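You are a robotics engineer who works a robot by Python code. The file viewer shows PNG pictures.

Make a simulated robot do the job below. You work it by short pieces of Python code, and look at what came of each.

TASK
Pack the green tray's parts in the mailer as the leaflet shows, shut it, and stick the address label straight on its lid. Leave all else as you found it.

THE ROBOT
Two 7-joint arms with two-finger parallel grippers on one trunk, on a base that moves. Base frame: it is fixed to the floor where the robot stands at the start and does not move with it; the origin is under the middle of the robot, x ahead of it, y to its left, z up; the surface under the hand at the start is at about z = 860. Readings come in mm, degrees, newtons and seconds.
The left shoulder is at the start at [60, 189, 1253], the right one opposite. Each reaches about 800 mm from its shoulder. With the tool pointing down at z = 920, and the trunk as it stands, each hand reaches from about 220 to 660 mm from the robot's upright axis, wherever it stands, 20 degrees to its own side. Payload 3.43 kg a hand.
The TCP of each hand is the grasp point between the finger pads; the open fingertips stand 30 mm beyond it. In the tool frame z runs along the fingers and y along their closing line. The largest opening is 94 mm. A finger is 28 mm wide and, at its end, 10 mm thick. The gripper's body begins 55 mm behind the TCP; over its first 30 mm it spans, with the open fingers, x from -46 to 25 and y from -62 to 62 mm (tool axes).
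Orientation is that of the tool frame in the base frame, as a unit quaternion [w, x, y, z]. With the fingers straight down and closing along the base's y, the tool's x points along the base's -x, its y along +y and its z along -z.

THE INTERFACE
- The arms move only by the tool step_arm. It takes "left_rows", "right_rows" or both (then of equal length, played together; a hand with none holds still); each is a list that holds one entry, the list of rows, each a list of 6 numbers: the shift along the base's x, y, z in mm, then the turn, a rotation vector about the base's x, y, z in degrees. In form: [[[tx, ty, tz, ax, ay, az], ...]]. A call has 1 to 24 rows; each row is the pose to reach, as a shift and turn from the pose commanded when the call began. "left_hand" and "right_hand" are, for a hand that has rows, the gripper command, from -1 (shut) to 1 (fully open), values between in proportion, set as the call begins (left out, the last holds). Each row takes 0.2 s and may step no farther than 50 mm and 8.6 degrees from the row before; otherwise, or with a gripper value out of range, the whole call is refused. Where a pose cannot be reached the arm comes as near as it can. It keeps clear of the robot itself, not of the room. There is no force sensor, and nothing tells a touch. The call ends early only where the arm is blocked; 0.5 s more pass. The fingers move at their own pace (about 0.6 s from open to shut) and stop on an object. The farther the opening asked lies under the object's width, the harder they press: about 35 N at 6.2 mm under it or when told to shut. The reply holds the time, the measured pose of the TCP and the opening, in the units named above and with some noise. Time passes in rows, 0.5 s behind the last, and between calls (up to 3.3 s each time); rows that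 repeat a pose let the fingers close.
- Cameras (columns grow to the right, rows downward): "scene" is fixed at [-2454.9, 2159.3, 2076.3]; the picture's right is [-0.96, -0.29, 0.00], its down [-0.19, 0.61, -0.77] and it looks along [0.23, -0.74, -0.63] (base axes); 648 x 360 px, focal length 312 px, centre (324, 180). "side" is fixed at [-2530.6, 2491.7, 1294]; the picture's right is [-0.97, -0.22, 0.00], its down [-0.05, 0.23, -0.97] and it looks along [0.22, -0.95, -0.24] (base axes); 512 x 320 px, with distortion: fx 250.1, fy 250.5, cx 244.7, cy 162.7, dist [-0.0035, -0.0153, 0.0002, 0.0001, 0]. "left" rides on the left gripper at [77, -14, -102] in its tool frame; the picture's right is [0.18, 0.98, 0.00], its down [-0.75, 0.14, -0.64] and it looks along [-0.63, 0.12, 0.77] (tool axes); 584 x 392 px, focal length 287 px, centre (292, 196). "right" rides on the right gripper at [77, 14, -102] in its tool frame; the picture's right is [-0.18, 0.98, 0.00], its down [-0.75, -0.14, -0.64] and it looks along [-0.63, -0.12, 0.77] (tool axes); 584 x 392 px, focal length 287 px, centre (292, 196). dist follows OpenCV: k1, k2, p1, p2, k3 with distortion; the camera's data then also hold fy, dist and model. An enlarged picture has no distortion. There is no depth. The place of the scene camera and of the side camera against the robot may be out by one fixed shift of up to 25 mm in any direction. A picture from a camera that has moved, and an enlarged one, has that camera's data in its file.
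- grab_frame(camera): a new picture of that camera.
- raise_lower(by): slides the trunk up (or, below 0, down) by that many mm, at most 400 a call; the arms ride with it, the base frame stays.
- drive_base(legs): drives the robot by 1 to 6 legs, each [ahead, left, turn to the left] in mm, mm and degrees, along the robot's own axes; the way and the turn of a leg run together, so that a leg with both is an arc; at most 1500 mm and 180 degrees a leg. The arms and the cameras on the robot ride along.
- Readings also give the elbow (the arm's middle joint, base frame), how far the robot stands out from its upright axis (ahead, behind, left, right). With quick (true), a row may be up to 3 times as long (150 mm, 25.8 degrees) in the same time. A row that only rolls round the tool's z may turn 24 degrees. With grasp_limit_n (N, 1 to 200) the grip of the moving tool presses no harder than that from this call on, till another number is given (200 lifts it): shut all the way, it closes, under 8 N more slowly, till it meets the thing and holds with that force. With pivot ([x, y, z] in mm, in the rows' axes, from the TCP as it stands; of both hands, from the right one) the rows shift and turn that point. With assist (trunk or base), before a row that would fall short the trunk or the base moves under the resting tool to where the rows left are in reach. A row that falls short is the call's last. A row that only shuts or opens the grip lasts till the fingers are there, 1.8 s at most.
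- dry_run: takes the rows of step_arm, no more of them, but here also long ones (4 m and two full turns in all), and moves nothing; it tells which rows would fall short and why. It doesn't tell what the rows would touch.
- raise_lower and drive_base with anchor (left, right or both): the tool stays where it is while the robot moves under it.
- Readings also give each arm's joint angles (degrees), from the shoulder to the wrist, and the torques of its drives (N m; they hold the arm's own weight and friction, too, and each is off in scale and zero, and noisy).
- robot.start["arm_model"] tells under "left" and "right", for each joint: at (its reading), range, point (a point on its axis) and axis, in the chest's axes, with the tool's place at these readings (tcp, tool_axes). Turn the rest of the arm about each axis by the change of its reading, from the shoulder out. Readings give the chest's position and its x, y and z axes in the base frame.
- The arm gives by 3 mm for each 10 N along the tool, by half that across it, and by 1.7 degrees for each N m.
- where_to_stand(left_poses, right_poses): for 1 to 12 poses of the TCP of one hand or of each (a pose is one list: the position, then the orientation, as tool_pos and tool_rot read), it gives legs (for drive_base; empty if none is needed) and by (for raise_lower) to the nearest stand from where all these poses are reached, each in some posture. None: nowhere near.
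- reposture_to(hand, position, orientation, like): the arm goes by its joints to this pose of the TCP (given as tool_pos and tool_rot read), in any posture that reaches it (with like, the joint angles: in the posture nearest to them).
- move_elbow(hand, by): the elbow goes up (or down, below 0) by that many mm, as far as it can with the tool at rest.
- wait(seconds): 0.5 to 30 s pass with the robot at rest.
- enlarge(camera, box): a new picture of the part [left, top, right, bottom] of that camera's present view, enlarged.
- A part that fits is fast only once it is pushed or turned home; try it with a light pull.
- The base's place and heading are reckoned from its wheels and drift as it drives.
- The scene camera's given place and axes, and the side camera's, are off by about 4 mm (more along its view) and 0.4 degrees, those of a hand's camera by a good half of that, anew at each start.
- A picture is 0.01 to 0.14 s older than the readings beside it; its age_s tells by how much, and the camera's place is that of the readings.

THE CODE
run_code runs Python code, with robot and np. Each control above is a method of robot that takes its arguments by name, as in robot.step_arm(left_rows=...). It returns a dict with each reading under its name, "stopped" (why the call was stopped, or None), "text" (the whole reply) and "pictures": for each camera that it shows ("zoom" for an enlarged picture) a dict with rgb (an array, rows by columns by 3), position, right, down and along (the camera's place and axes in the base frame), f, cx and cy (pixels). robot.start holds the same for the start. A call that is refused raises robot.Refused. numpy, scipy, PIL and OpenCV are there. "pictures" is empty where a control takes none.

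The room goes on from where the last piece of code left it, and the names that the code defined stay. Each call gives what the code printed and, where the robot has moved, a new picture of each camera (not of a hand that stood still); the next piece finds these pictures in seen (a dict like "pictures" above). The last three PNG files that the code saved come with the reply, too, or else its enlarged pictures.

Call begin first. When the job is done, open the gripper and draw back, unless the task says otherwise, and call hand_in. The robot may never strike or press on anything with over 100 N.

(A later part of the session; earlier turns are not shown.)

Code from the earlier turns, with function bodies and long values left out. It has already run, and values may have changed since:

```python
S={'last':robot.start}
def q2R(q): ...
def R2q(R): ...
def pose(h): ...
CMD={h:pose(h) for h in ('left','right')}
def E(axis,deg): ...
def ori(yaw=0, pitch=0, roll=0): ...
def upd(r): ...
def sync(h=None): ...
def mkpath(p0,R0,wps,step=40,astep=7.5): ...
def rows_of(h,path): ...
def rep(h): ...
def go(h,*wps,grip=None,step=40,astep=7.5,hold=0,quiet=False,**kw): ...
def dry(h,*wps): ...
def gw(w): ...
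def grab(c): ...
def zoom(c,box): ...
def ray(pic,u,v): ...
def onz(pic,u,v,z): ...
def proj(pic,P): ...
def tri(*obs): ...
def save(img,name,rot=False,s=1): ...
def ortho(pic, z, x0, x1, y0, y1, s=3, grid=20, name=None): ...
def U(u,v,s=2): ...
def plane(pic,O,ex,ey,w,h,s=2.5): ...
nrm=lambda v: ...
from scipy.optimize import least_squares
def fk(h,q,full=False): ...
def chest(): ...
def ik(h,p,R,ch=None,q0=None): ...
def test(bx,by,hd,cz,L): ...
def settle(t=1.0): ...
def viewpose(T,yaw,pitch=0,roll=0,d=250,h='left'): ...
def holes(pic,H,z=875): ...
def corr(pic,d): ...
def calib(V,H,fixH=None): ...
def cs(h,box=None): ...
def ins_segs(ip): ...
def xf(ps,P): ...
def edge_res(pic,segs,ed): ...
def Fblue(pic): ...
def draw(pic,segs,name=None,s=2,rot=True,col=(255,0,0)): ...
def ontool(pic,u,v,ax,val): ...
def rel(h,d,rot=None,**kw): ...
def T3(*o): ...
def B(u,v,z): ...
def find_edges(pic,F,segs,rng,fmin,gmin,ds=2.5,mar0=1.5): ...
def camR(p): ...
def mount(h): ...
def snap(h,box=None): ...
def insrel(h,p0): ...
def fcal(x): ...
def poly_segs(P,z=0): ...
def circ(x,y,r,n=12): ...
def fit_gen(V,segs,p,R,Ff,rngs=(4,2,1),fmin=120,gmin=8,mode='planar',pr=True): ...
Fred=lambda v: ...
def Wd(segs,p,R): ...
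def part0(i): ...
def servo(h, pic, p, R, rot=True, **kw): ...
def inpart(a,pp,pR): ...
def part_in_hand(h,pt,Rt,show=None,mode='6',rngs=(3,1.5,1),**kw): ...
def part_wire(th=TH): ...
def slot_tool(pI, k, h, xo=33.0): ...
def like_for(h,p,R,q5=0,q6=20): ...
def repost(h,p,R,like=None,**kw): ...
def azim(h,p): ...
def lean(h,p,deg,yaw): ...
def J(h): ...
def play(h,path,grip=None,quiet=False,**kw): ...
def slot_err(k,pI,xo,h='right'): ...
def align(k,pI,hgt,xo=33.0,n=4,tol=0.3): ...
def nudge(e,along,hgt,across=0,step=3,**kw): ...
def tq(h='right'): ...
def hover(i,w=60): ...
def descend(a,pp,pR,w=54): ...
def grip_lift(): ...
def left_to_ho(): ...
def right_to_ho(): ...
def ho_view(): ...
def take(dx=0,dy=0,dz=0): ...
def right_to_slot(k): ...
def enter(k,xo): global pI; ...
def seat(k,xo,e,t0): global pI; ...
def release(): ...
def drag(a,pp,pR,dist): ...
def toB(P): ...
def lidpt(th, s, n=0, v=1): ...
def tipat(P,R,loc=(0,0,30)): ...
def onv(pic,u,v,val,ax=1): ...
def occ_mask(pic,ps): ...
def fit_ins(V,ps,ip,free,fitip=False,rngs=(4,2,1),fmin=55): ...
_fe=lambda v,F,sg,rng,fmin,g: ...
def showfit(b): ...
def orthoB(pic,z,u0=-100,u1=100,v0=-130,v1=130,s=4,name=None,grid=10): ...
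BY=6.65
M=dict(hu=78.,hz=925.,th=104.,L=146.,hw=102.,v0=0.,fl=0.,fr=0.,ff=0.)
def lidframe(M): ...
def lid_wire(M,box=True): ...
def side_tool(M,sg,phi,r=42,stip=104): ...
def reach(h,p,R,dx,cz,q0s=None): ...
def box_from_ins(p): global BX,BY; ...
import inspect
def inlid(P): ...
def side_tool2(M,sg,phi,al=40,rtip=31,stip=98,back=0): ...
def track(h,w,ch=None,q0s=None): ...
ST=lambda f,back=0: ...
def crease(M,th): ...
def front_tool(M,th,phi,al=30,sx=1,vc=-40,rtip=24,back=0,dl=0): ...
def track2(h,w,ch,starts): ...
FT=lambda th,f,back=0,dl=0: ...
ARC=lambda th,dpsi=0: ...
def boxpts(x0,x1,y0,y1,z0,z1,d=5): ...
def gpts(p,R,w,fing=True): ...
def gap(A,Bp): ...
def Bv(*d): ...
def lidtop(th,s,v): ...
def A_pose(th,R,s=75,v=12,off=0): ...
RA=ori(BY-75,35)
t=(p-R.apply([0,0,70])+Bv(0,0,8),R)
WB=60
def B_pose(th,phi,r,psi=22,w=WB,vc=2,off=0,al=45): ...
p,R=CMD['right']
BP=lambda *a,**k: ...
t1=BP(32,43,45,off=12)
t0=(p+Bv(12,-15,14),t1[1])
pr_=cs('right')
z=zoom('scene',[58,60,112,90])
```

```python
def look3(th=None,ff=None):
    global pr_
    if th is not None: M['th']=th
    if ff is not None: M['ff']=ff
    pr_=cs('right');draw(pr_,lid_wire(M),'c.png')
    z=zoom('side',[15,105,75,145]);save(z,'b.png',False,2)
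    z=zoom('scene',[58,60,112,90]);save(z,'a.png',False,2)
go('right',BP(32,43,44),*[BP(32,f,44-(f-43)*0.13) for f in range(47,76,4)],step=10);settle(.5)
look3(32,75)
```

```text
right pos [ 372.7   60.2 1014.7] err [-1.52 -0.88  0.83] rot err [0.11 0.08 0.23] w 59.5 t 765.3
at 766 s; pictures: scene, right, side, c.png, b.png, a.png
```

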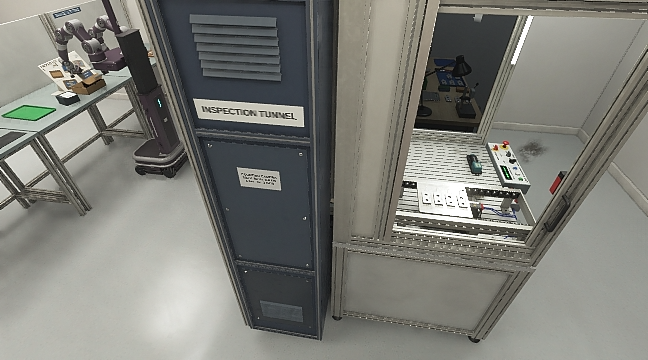

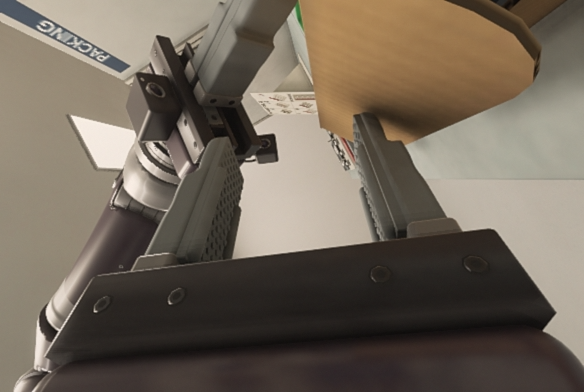

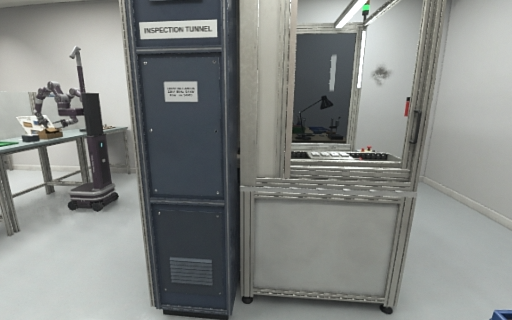

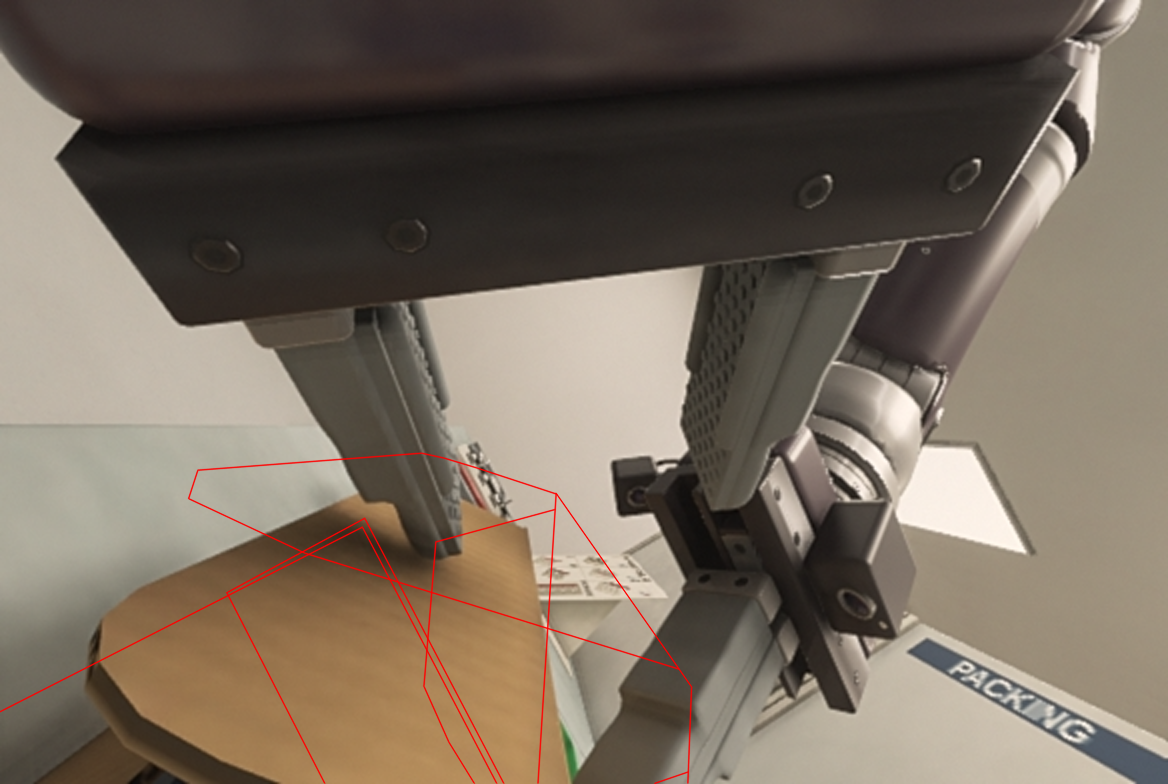

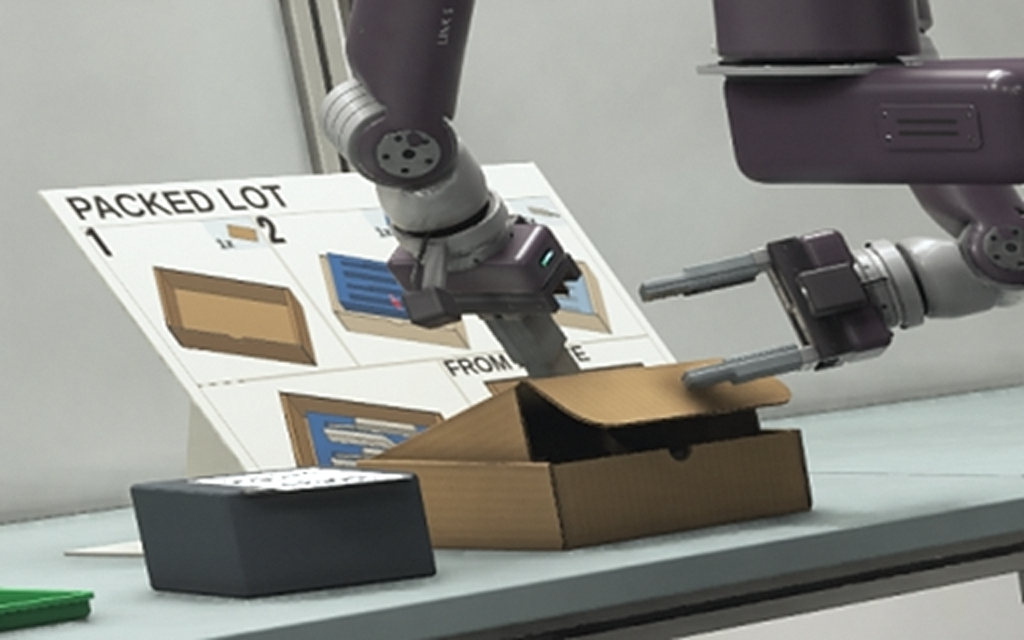

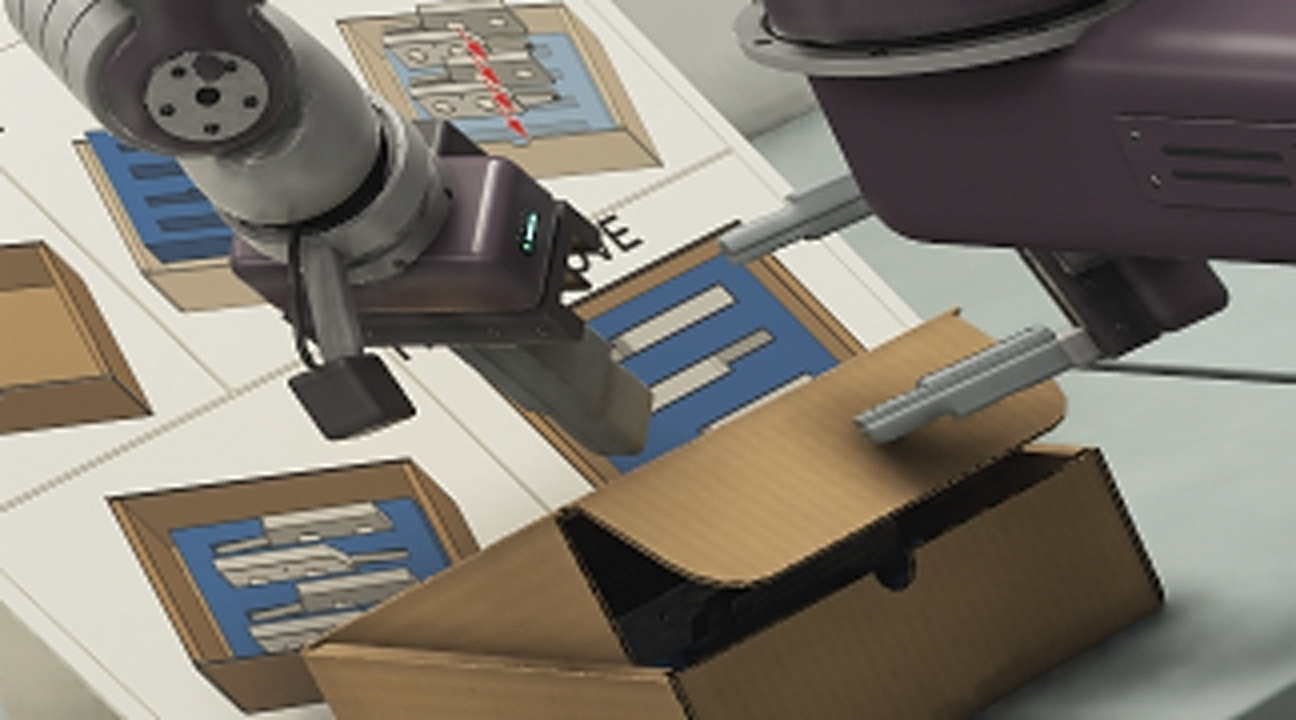

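```python
go('right',BP(32,60,43),BP(32,43,45,off=6),step=10)
p,R=CMD['right']
go('right',(p+Bv(-25,-45,8),R),step=20)
settle(.5)
z=zoom('side',[15,105,75,145]);save(z,'b.png',False,2)
go('left',A_pose(32,RA,off=30),step=10)
go('left',(B(20,120,1100),RA),(B(-20,170,1120),ori(BY-65,25)),grip=1);settle(1)
pl_=cs('left');draw(pl_,lid_wire(M),'c.png')
z=zoom('side',[15,105,75,145]);save(z,'a.png',False,2)
```

```text
right pos [ 358.6   59.9 1041. ] err [-0.96  0.04 -0.26] rot err [-0.01 -0.07  0.27] w 59.5 t 767.1
right pos [ 337.2   12.6 1047.6] err [-1.2  -0.33 -1.66] rot err [ 0.07 -0.07  0.24] w 59.5 t 768.2
left pos [ 481.5  121.6 1024.3] err [ 0.12 -0.86  0.24] rot err [-0.08  0.05 -0.08] w 0.0 t 769.7
left pos [ 408.3  267.7 1117.9] err [-1.54  0.83 -2.1 ] rot err [-0.16 -0.15  0.06] w 94.1 t 771.3
at 772 s; pictures: scene, right, left, side, b.png, c.png, a.png
```

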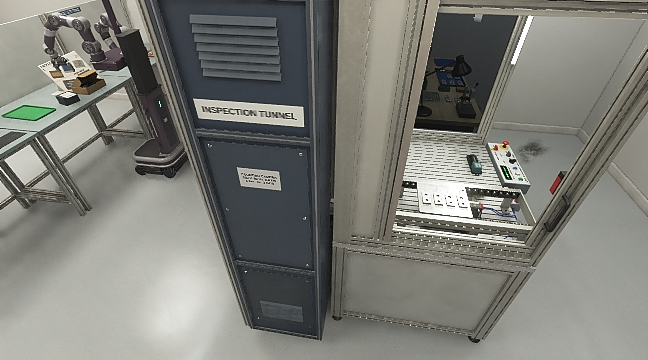

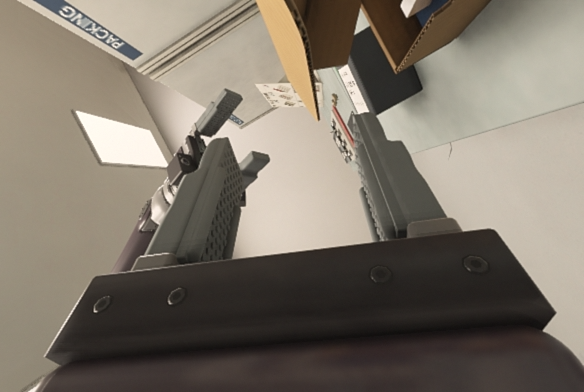

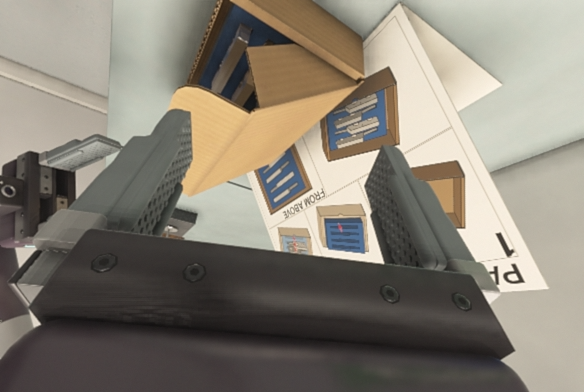

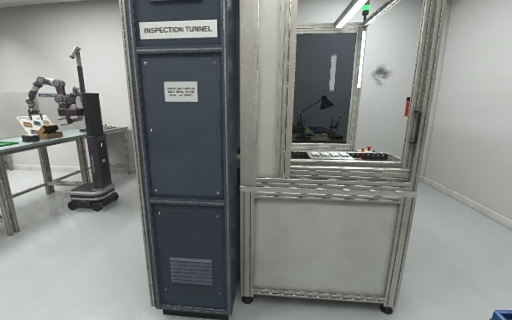

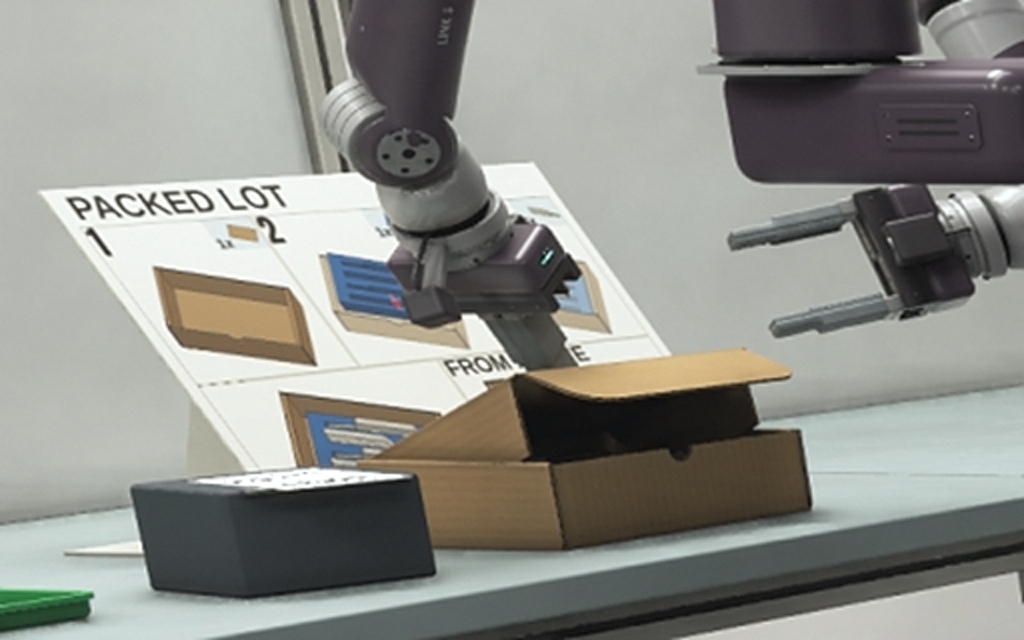

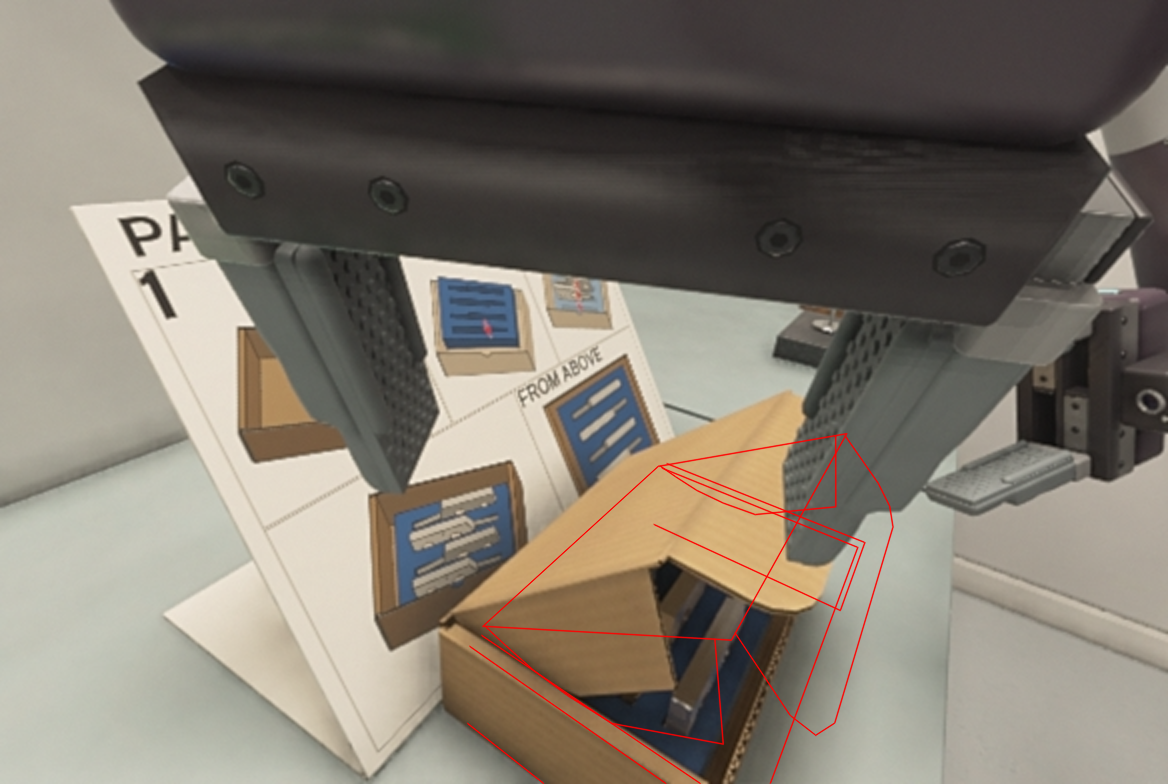

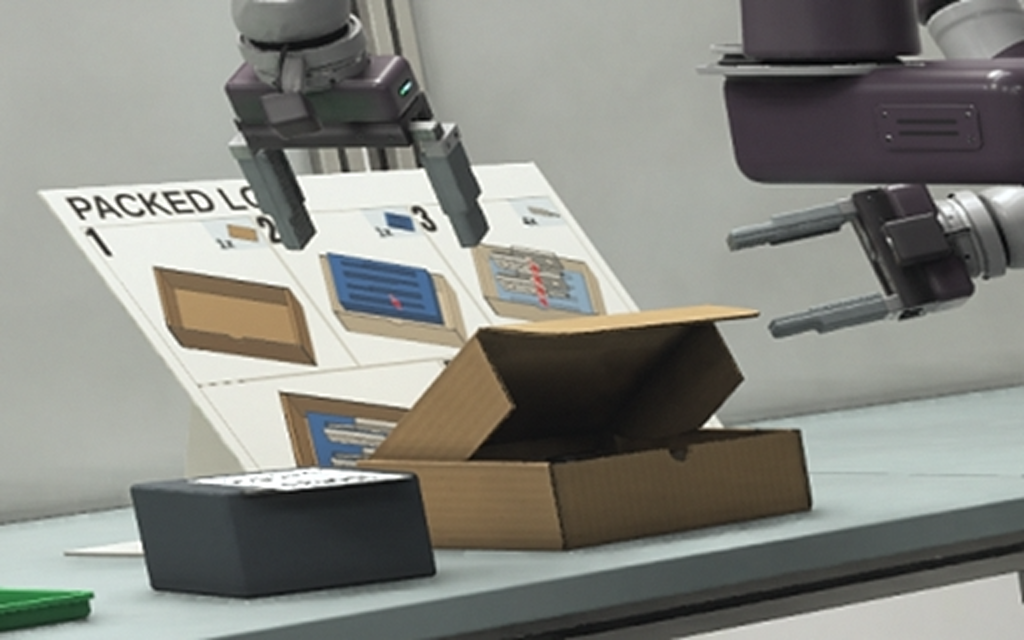

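```python
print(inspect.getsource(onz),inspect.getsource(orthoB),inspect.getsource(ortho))
for nm,(u,v),z in[('rl top',(441,622),924),('rl bot',(443,708),860),('lw',(680,784),924),('fw1',(792,620),924),('fw2',(712,780),924),('lf1',(368,777),860),('lf2',(440,703),860)]:
    print(nm,toB(onz(pl_,*U(u,v),z)))
go('left',(B(-10,150,1130),ori(BY-75,12)));settle(1)
pl_=cs('left');save(pl_,'a.png',True,2)
```

```text
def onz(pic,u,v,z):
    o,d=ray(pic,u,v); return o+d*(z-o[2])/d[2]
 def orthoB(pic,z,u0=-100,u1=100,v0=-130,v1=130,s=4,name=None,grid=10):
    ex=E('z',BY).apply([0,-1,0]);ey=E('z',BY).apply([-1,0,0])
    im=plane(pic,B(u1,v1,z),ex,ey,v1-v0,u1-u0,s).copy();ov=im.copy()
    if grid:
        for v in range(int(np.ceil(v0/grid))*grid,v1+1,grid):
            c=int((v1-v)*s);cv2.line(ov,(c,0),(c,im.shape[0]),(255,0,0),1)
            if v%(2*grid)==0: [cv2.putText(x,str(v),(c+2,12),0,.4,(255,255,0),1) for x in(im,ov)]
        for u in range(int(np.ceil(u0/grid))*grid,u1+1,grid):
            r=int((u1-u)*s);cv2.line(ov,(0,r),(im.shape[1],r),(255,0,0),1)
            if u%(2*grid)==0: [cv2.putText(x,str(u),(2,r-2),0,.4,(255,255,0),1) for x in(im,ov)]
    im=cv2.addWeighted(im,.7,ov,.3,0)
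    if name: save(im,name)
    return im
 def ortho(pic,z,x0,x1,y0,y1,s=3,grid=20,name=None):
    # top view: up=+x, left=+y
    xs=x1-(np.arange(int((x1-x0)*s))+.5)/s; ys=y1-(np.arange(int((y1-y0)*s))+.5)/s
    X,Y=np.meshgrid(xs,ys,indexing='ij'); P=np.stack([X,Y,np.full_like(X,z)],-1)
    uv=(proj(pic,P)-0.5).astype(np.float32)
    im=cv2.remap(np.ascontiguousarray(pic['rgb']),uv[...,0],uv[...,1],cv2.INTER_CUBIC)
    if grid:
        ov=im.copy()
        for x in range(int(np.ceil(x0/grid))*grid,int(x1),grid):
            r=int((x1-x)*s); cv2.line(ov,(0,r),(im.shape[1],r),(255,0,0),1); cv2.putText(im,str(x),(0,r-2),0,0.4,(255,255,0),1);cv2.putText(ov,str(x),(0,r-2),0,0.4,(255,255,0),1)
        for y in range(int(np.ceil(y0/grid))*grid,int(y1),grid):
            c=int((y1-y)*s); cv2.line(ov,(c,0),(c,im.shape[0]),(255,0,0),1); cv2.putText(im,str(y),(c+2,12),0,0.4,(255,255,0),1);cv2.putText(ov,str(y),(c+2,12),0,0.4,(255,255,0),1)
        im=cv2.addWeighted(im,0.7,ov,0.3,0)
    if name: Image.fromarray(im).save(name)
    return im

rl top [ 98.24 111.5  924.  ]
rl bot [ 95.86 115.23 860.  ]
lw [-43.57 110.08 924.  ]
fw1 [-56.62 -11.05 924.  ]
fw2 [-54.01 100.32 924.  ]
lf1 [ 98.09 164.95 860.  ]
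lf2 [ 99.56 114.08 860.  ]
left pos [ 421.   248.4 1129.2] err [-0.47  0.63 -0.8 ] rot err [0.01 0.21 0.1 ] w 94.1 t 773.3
at 774 s; pictures: scene, left, side, a.png
```

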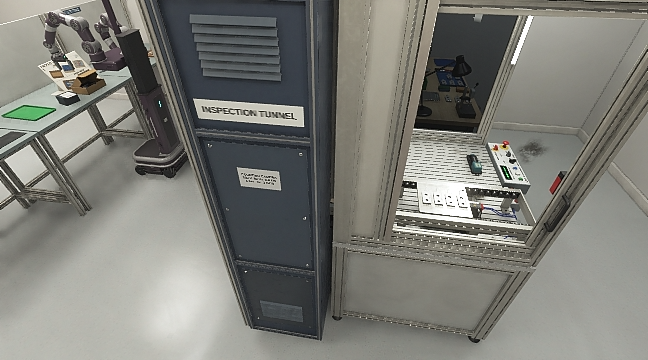

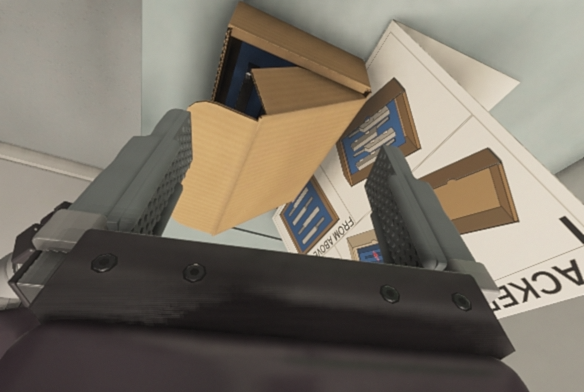

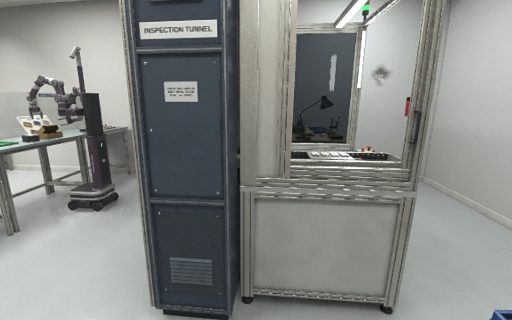

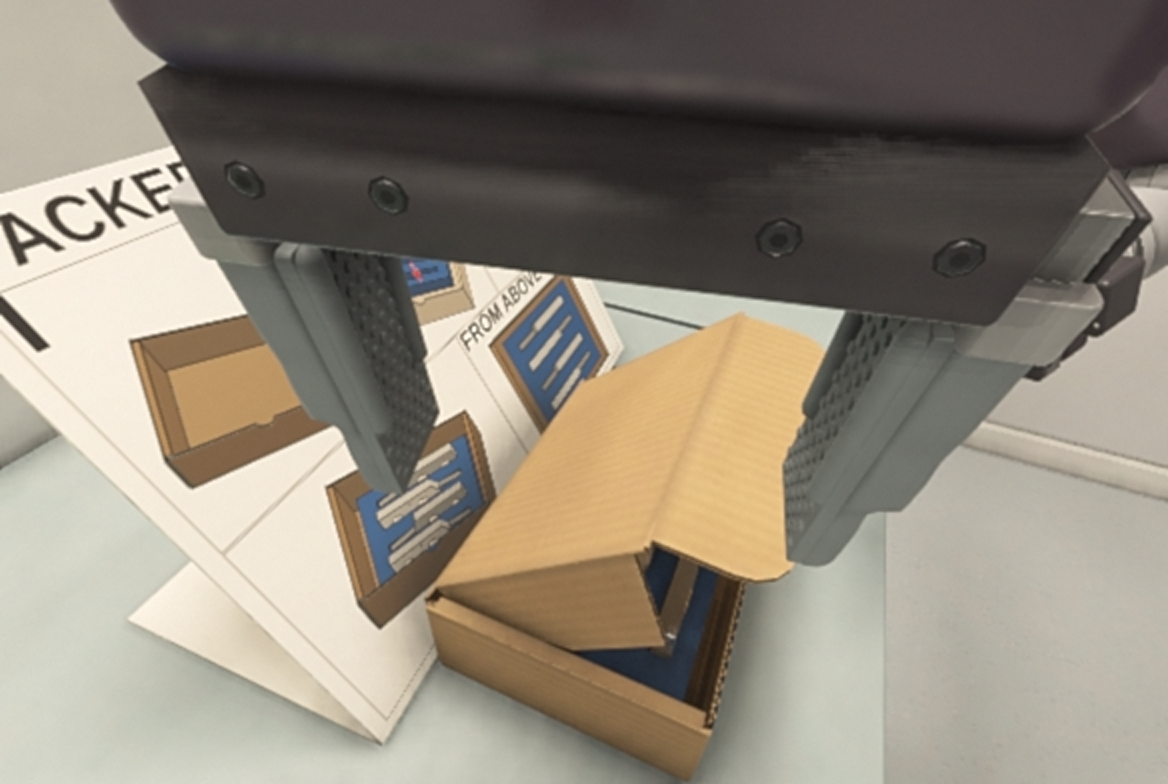

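```python
def boxfit(obs,x0,free):
    # obs: (pic,u,v,name); x=[bx,by,yaw,th,dz]
    def P(x,nm):
        t=np.radians(x[3]);L=M['L']
        d={'rlt':(78,113.5,924),'rlb':(78,113.5,860),'flt':(-78,113.5,924),'flb':(-78,113.5,860),'rrt':(78,-113.5,924),'rrb':(78,-113.5,860),'frt':(-78,-113.5,924),'frb':(-78,-113.5,860),
           'cl':(78-L*np.cos(t),100.5,925+L*np.sin(t)),'cr':(78-L*np.cos(t),-103.5,925+L*np.sin(t))}[nm]
        return np.r_[x[:2],x[4]]+E('z',x[2]).apply(d)
    x0=np.array(x0,float)
    def un(y): x=x0.copy();x[free]=y;return x
    f=lambda y:np.concatenate([proj(p,P(un(y),nm))-np.array(U(u,v)) for p,u,v,nm in obs])
    s=least_squares(f,x0[free]);print(np.round(un(s.x),2),np.round(s.fun,1));return un(s.x)
xb=boxfit([(pl_,427,600,'rlt'),(pl_,439,664,'rlb'),(pl_,711,729,'flt'),(pl_,689,779,'flb'),(pl_,650,545,'cl'),(pl_,741,314,'cr')],[465,100,5,43,0],[0,1,2,3])
BX=np.r_[xb[:2],0];BY=xb[2];M['th']=xb[3];M['ff']=47
draw(pl_,lid_wire(M),'a.png')
# leaflet plane
LF=[onz(pl_,*U(383,743),860),onz(pl_,*U(437,657),860),onz(pl_,*U(621,353),860)]
print([toB(p) for p in LF])
```

```text
[466.18  99.29   7.25  40.4    0.  ] [ 1.  -2.  -0.2  1.   0.8  0.5  0.   0.4 -0.5 -0.6 -1.5  2.2]
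[array([ 80.85, 163.49, 860.  ]), array([ 81.11, 111.47, 860.  ]), array([  89.65, -246.83,  860.  ])]
at 774 s; pictures: a.png
```

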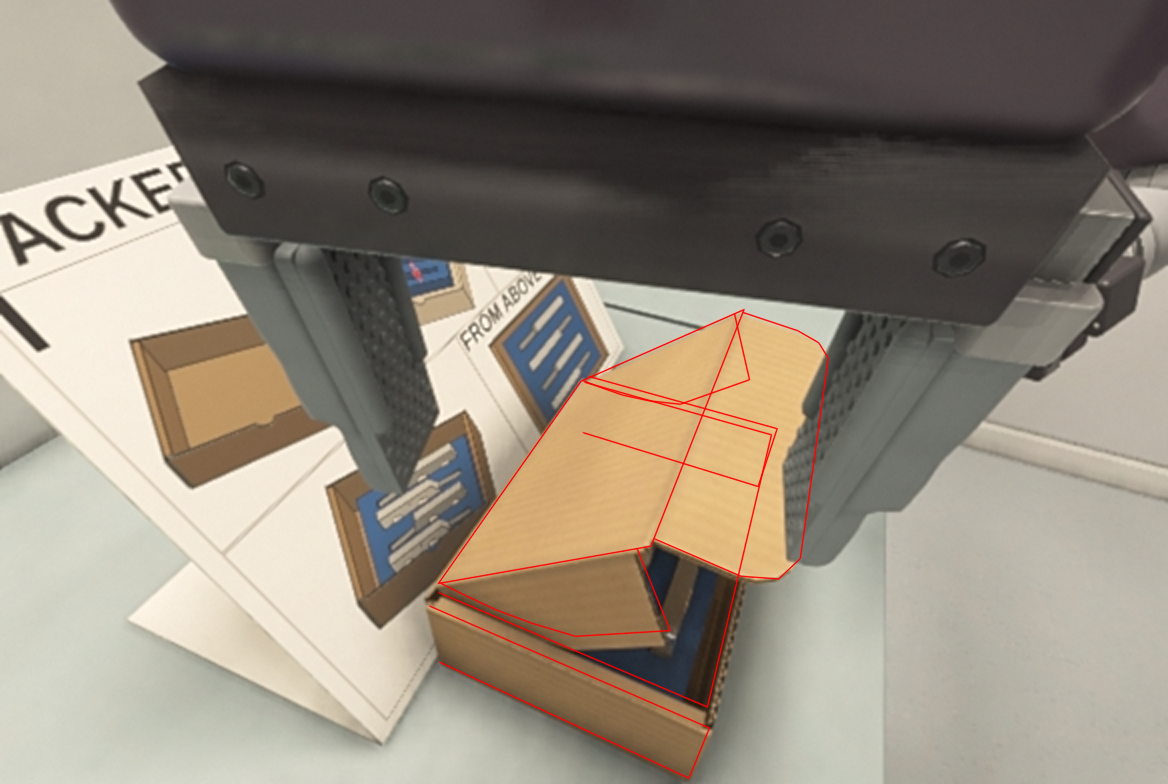

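```python
p,R=CMD['right']
dry('right',(p+Bv(20,-110,0),R))
RH=ori(BY-90,0)
w=[(B(70,30,1080),RH),(B(94,10,1000),RH),(B(94,10,942),RH),(B(60,10,942),RH)]
dry('left',*w)
q=S['last']['left_joint angles']
for a in w:
    q,e=ik('left',*a,q0=q);print(np.round(q),e)
```

```text
every row is in reach
every row is in reach
[-18.  42.  37.  52.   0.  49. -72.] 0.0
[-19.  62.  29.  40.   0.  49. -71.] 0.0
[-19.  73.  26.  33.   0.  47. -71.] 0.0
[-21.  64.  35.  42.   0.  39. -70.] 0.0
at 774 s; pictures: scene, side
```

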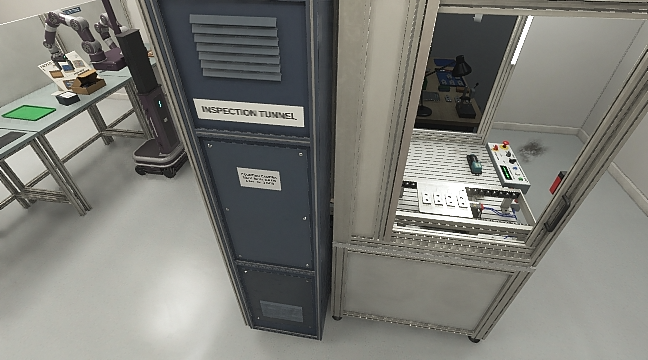

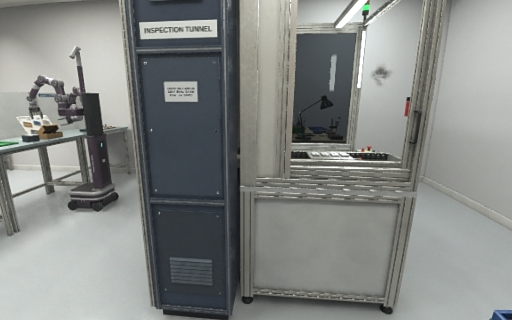

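```python
go('right',(p+Bv(20,-110,0),R),step=30)
go('left',(B(60,40,1100),RH),(B(94,5,1020),RH),(B(94,5,975),RH),grip=-1,step=30);settle(1);J('left')
pl_=cs('left')
t29=np.tan(np.radians(29))
lf=[[B(81+(z-860)*t29,163,z),B(89+(z-860)*t29,-247,z)] for z in(860,912,997)]+[[B(81,163,860),B(81+264*t29,163,1124)],[B(89,-247,860),B(89+264*t29,-247,1124)]]
draw(pl_,np.concatenate([lid_wire(M),np.array(lf)]),'a.png')
pr_=cs('right');draw(pr_,np.concatenate([lid_wire(M),np.array(lf)]),'b.png')
z=zoom('side',[15,105,75,145]);save(z,'c.png',False,2)
```

```text
right pos [ 372.7  -94.  1047.8] err [ 0.59 -0.33 -1.46] rot err [ 0.07 -0.07  0.24] w 59.5 t 775.6
left pos [558.  114.1 974.5] err [-0.8  -2.01 -0.5 ] rot err [ 0.16  0.01 -0.19] w 0.0 t 778.9
left [-20.1, 68.7, 25.5, 38.5, -0.3, 47.4, -70.4]
at 780 s; pictures: scene, right, left, side, a.png, b.png, c.png
```

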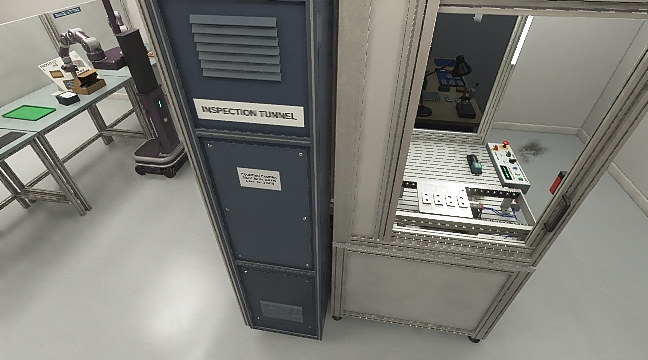

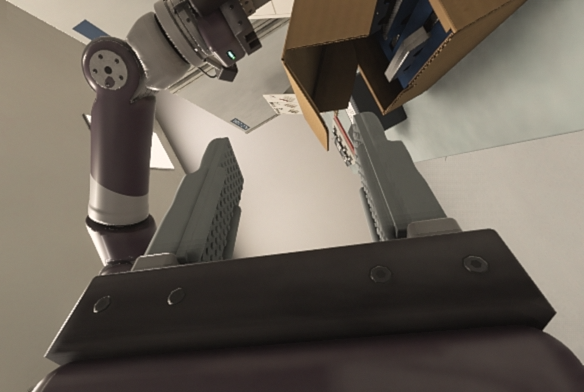

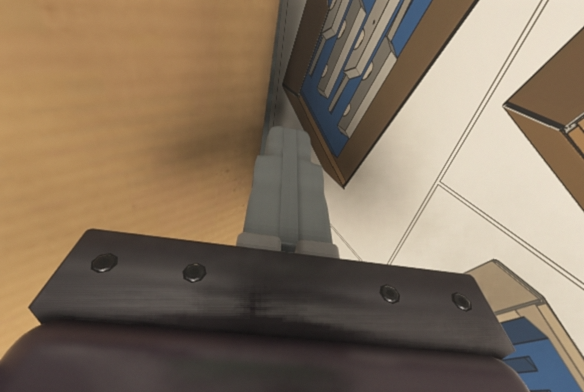

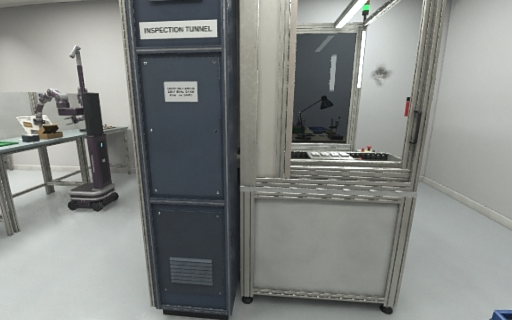

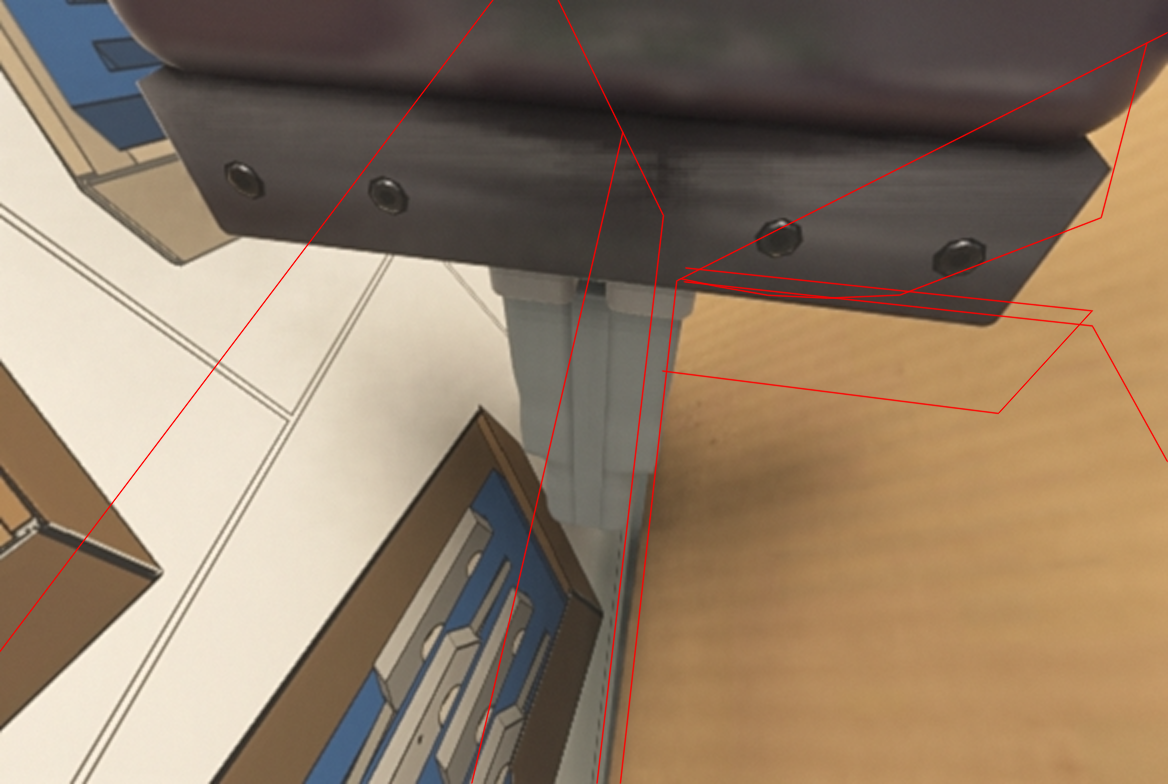

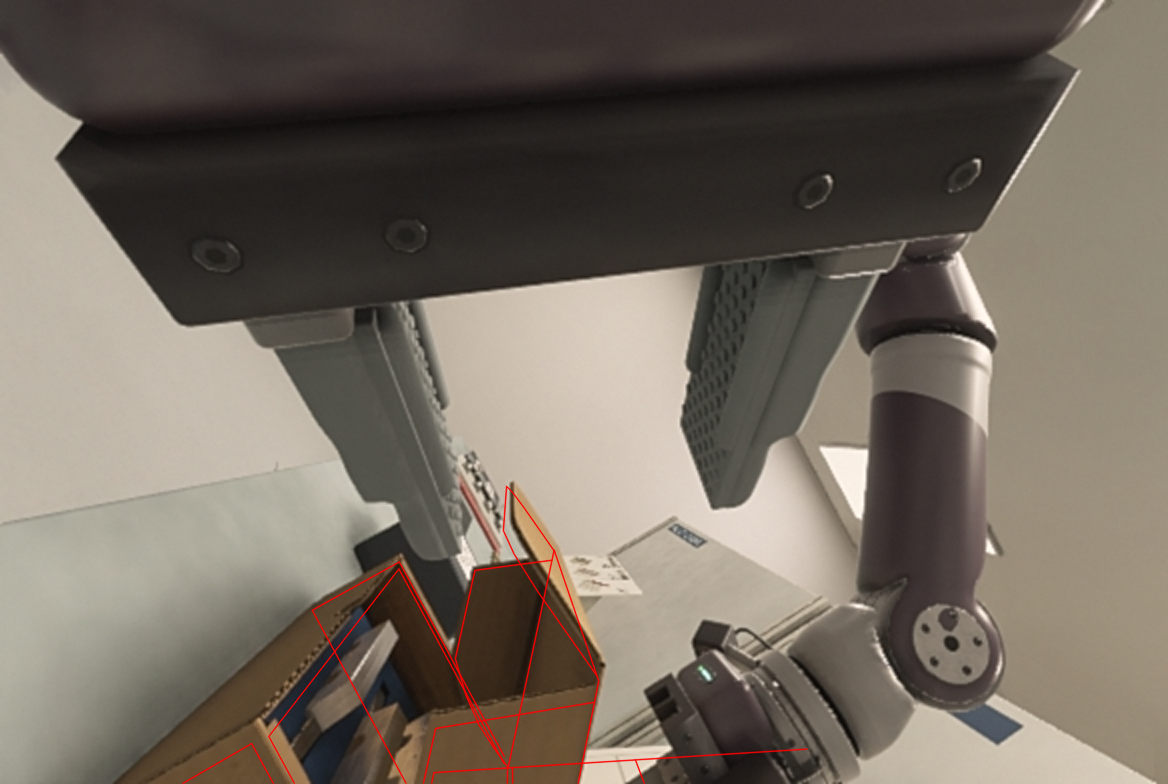

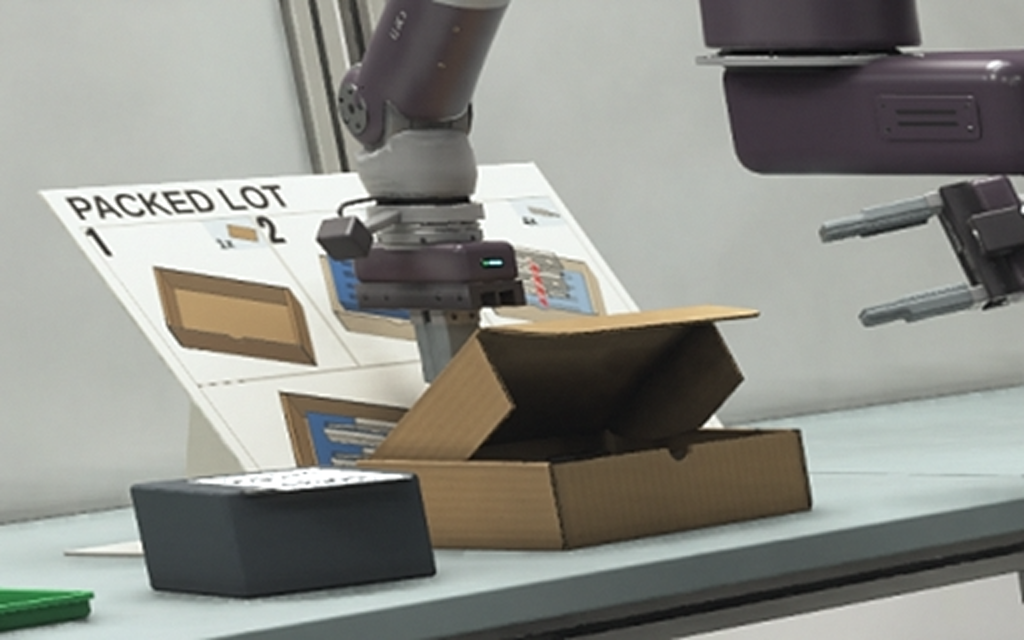

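```python
go('left',(B(95.5,3,944),RH),step=10);settle(.5)
a0=cs('left');save(a0,'a.png',True,2);print(toB(pose('left')[0]))
go('left',(B(88,3,944),RH),(B(80,3,940),RH),(B(60,3,937),RH),step=6);settle(.7)
pl_=cs('left');save(pl_,'b.png',True,2);print(toB(pose('left')[0]))
z=zoom('side',[15,105,75,145]);save(z,'c.png',False,2)
```

```text
left pos [560.7 114.4 942.1] err [ 0.16  0.08 -1.9 ] rot err [ 0.24  0.1  -0.19] w 0.0 t 781.2
[ 95.56   2.97 942.3 ]
left pos [524.8 109.6 934.7] err [-0.52 -0.24 -2.3 ] rot err [ 0.32  0.02 -0.19] w 0.0 t 783.6
[ 59.55   2.81 934.7 ]
at 784 s; pictures: scene, left, side, a.png, b.png, c.png
```

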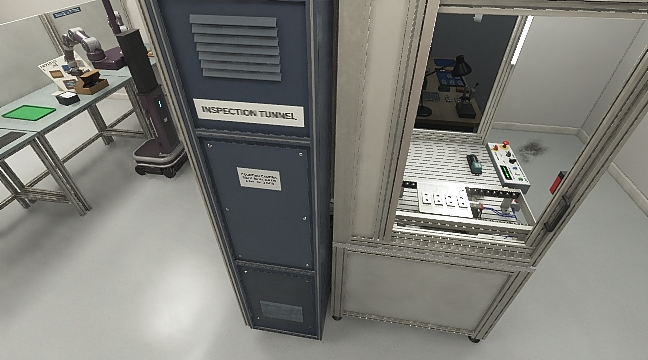

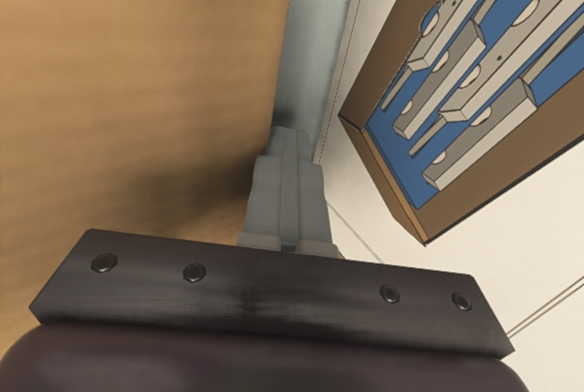

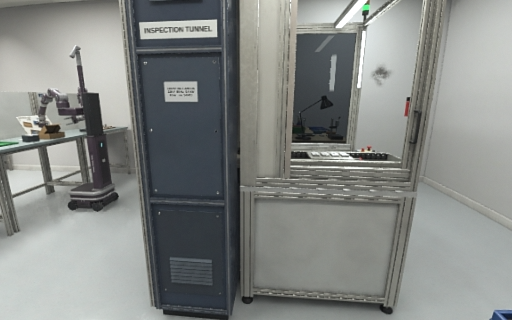

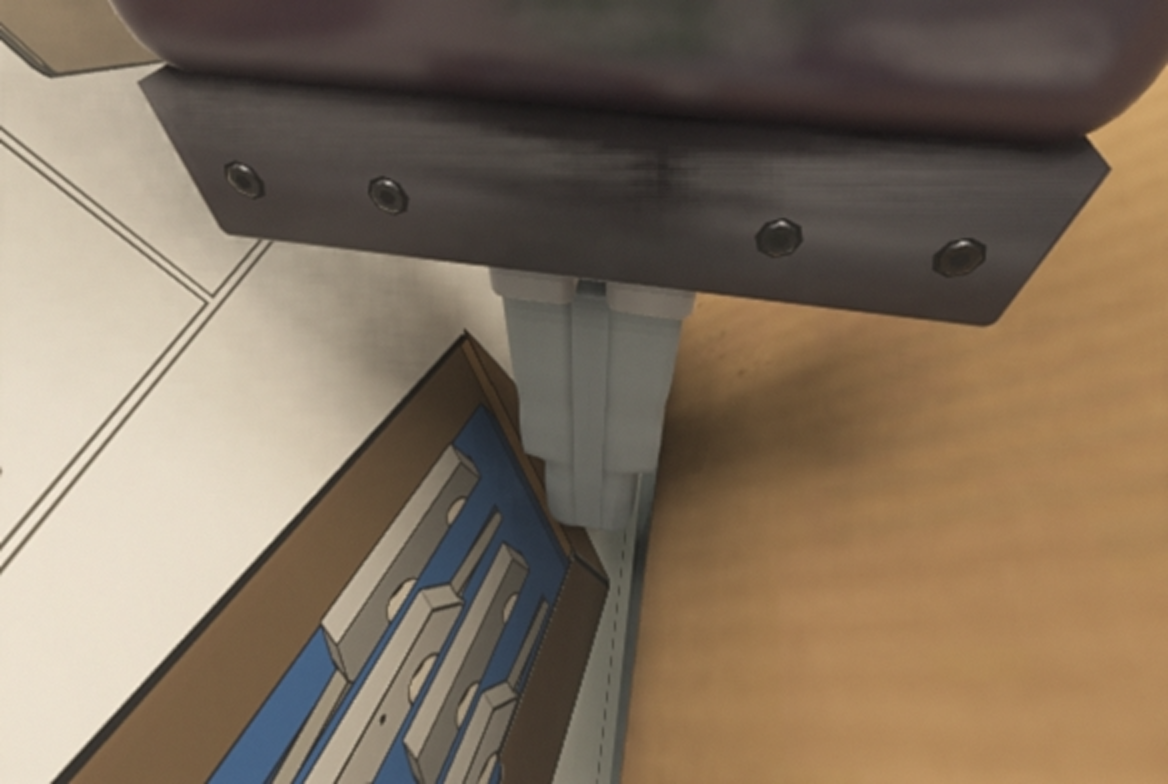

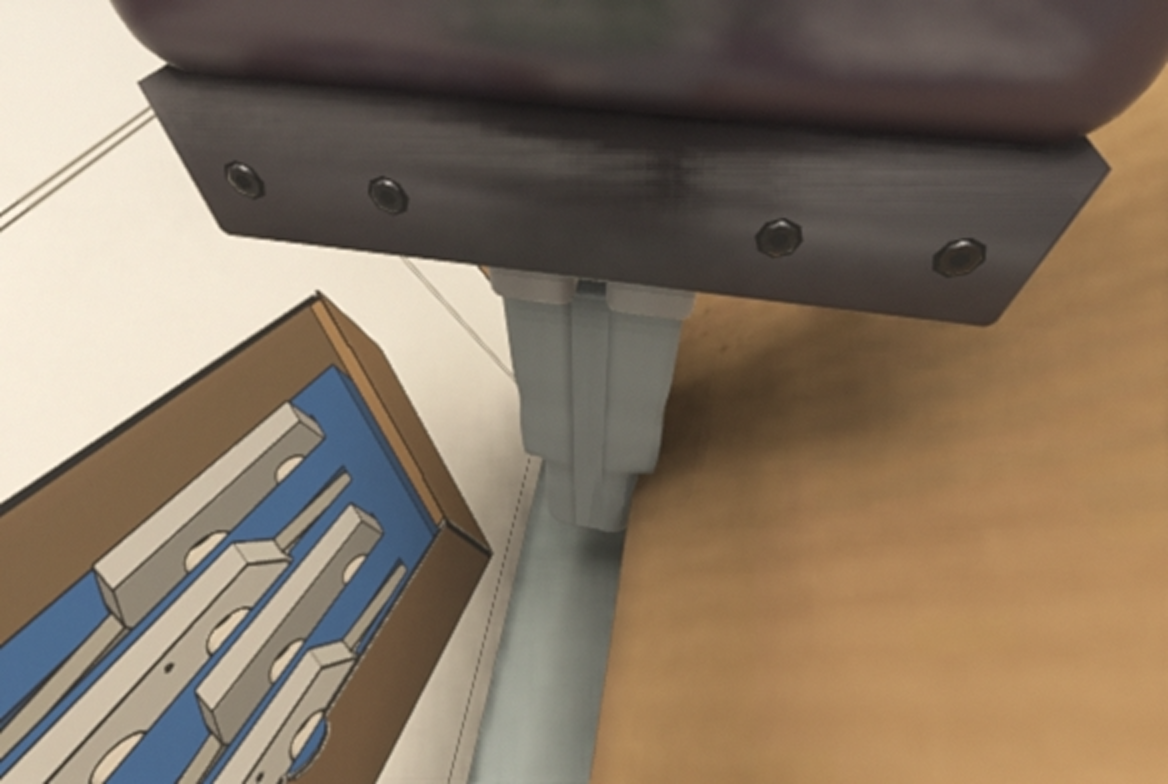

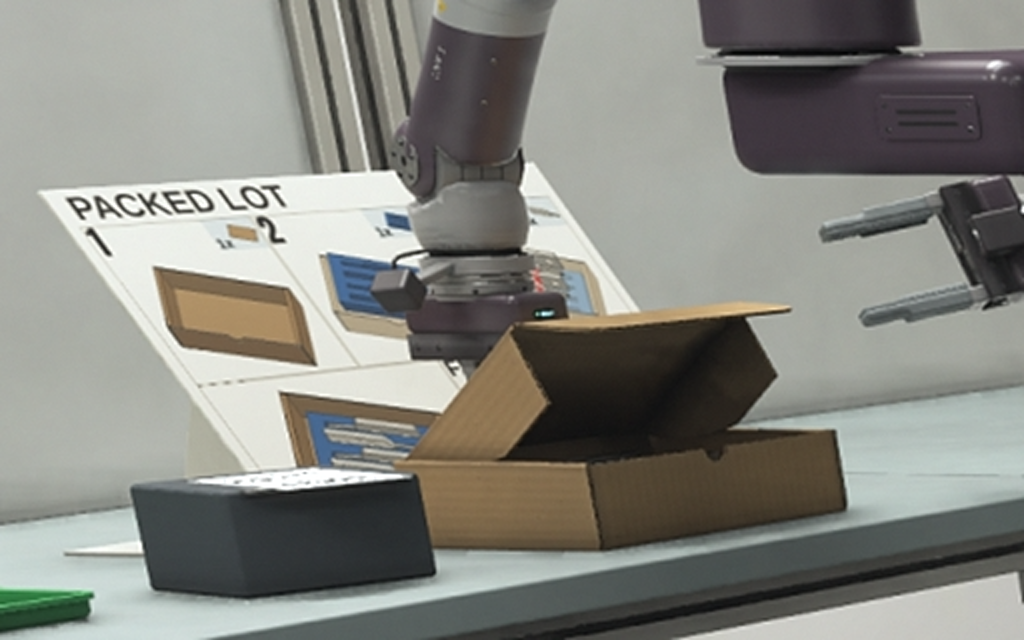

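```python
BX=BX+Bv(-31,0,0)
p,R=CMD['right']
t=(B(-75,-190,1030),front_tool(M,22,0,40,1)[1])
print(toB(p));dry('right',t)
```

```text
[ -86.66 -179.55 1049.26]
every row is in reach
at 784 s; pictures: scene, side
```

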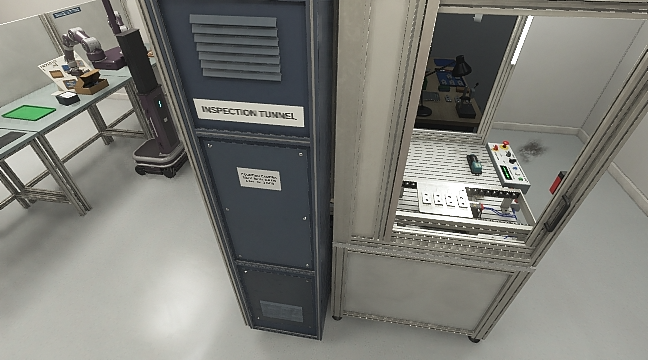

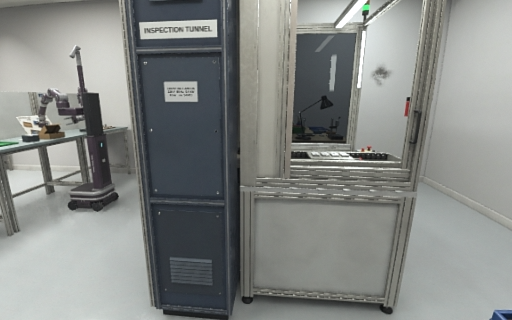

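```python
go('right',t,grip=1,step=20);settle(1);J('right')
M['th']=43
pr_=cs('right');draw(pr_,lid_wire(M),'b.png');save(pr_,'a.png',True,2)
```

```text
right pos [ 384.1 -101.8 1029.7] err [-0.9   0.76 -0.3 ] rot err [ 0.02 -0.06  0.16] w 93.6 t 785.8
right [40.7, 49.0, 57.0, 96.0, -76.8, -77.4, -98.1]
at 787 s; pictures: scene, right, side, b.png, a.png
```

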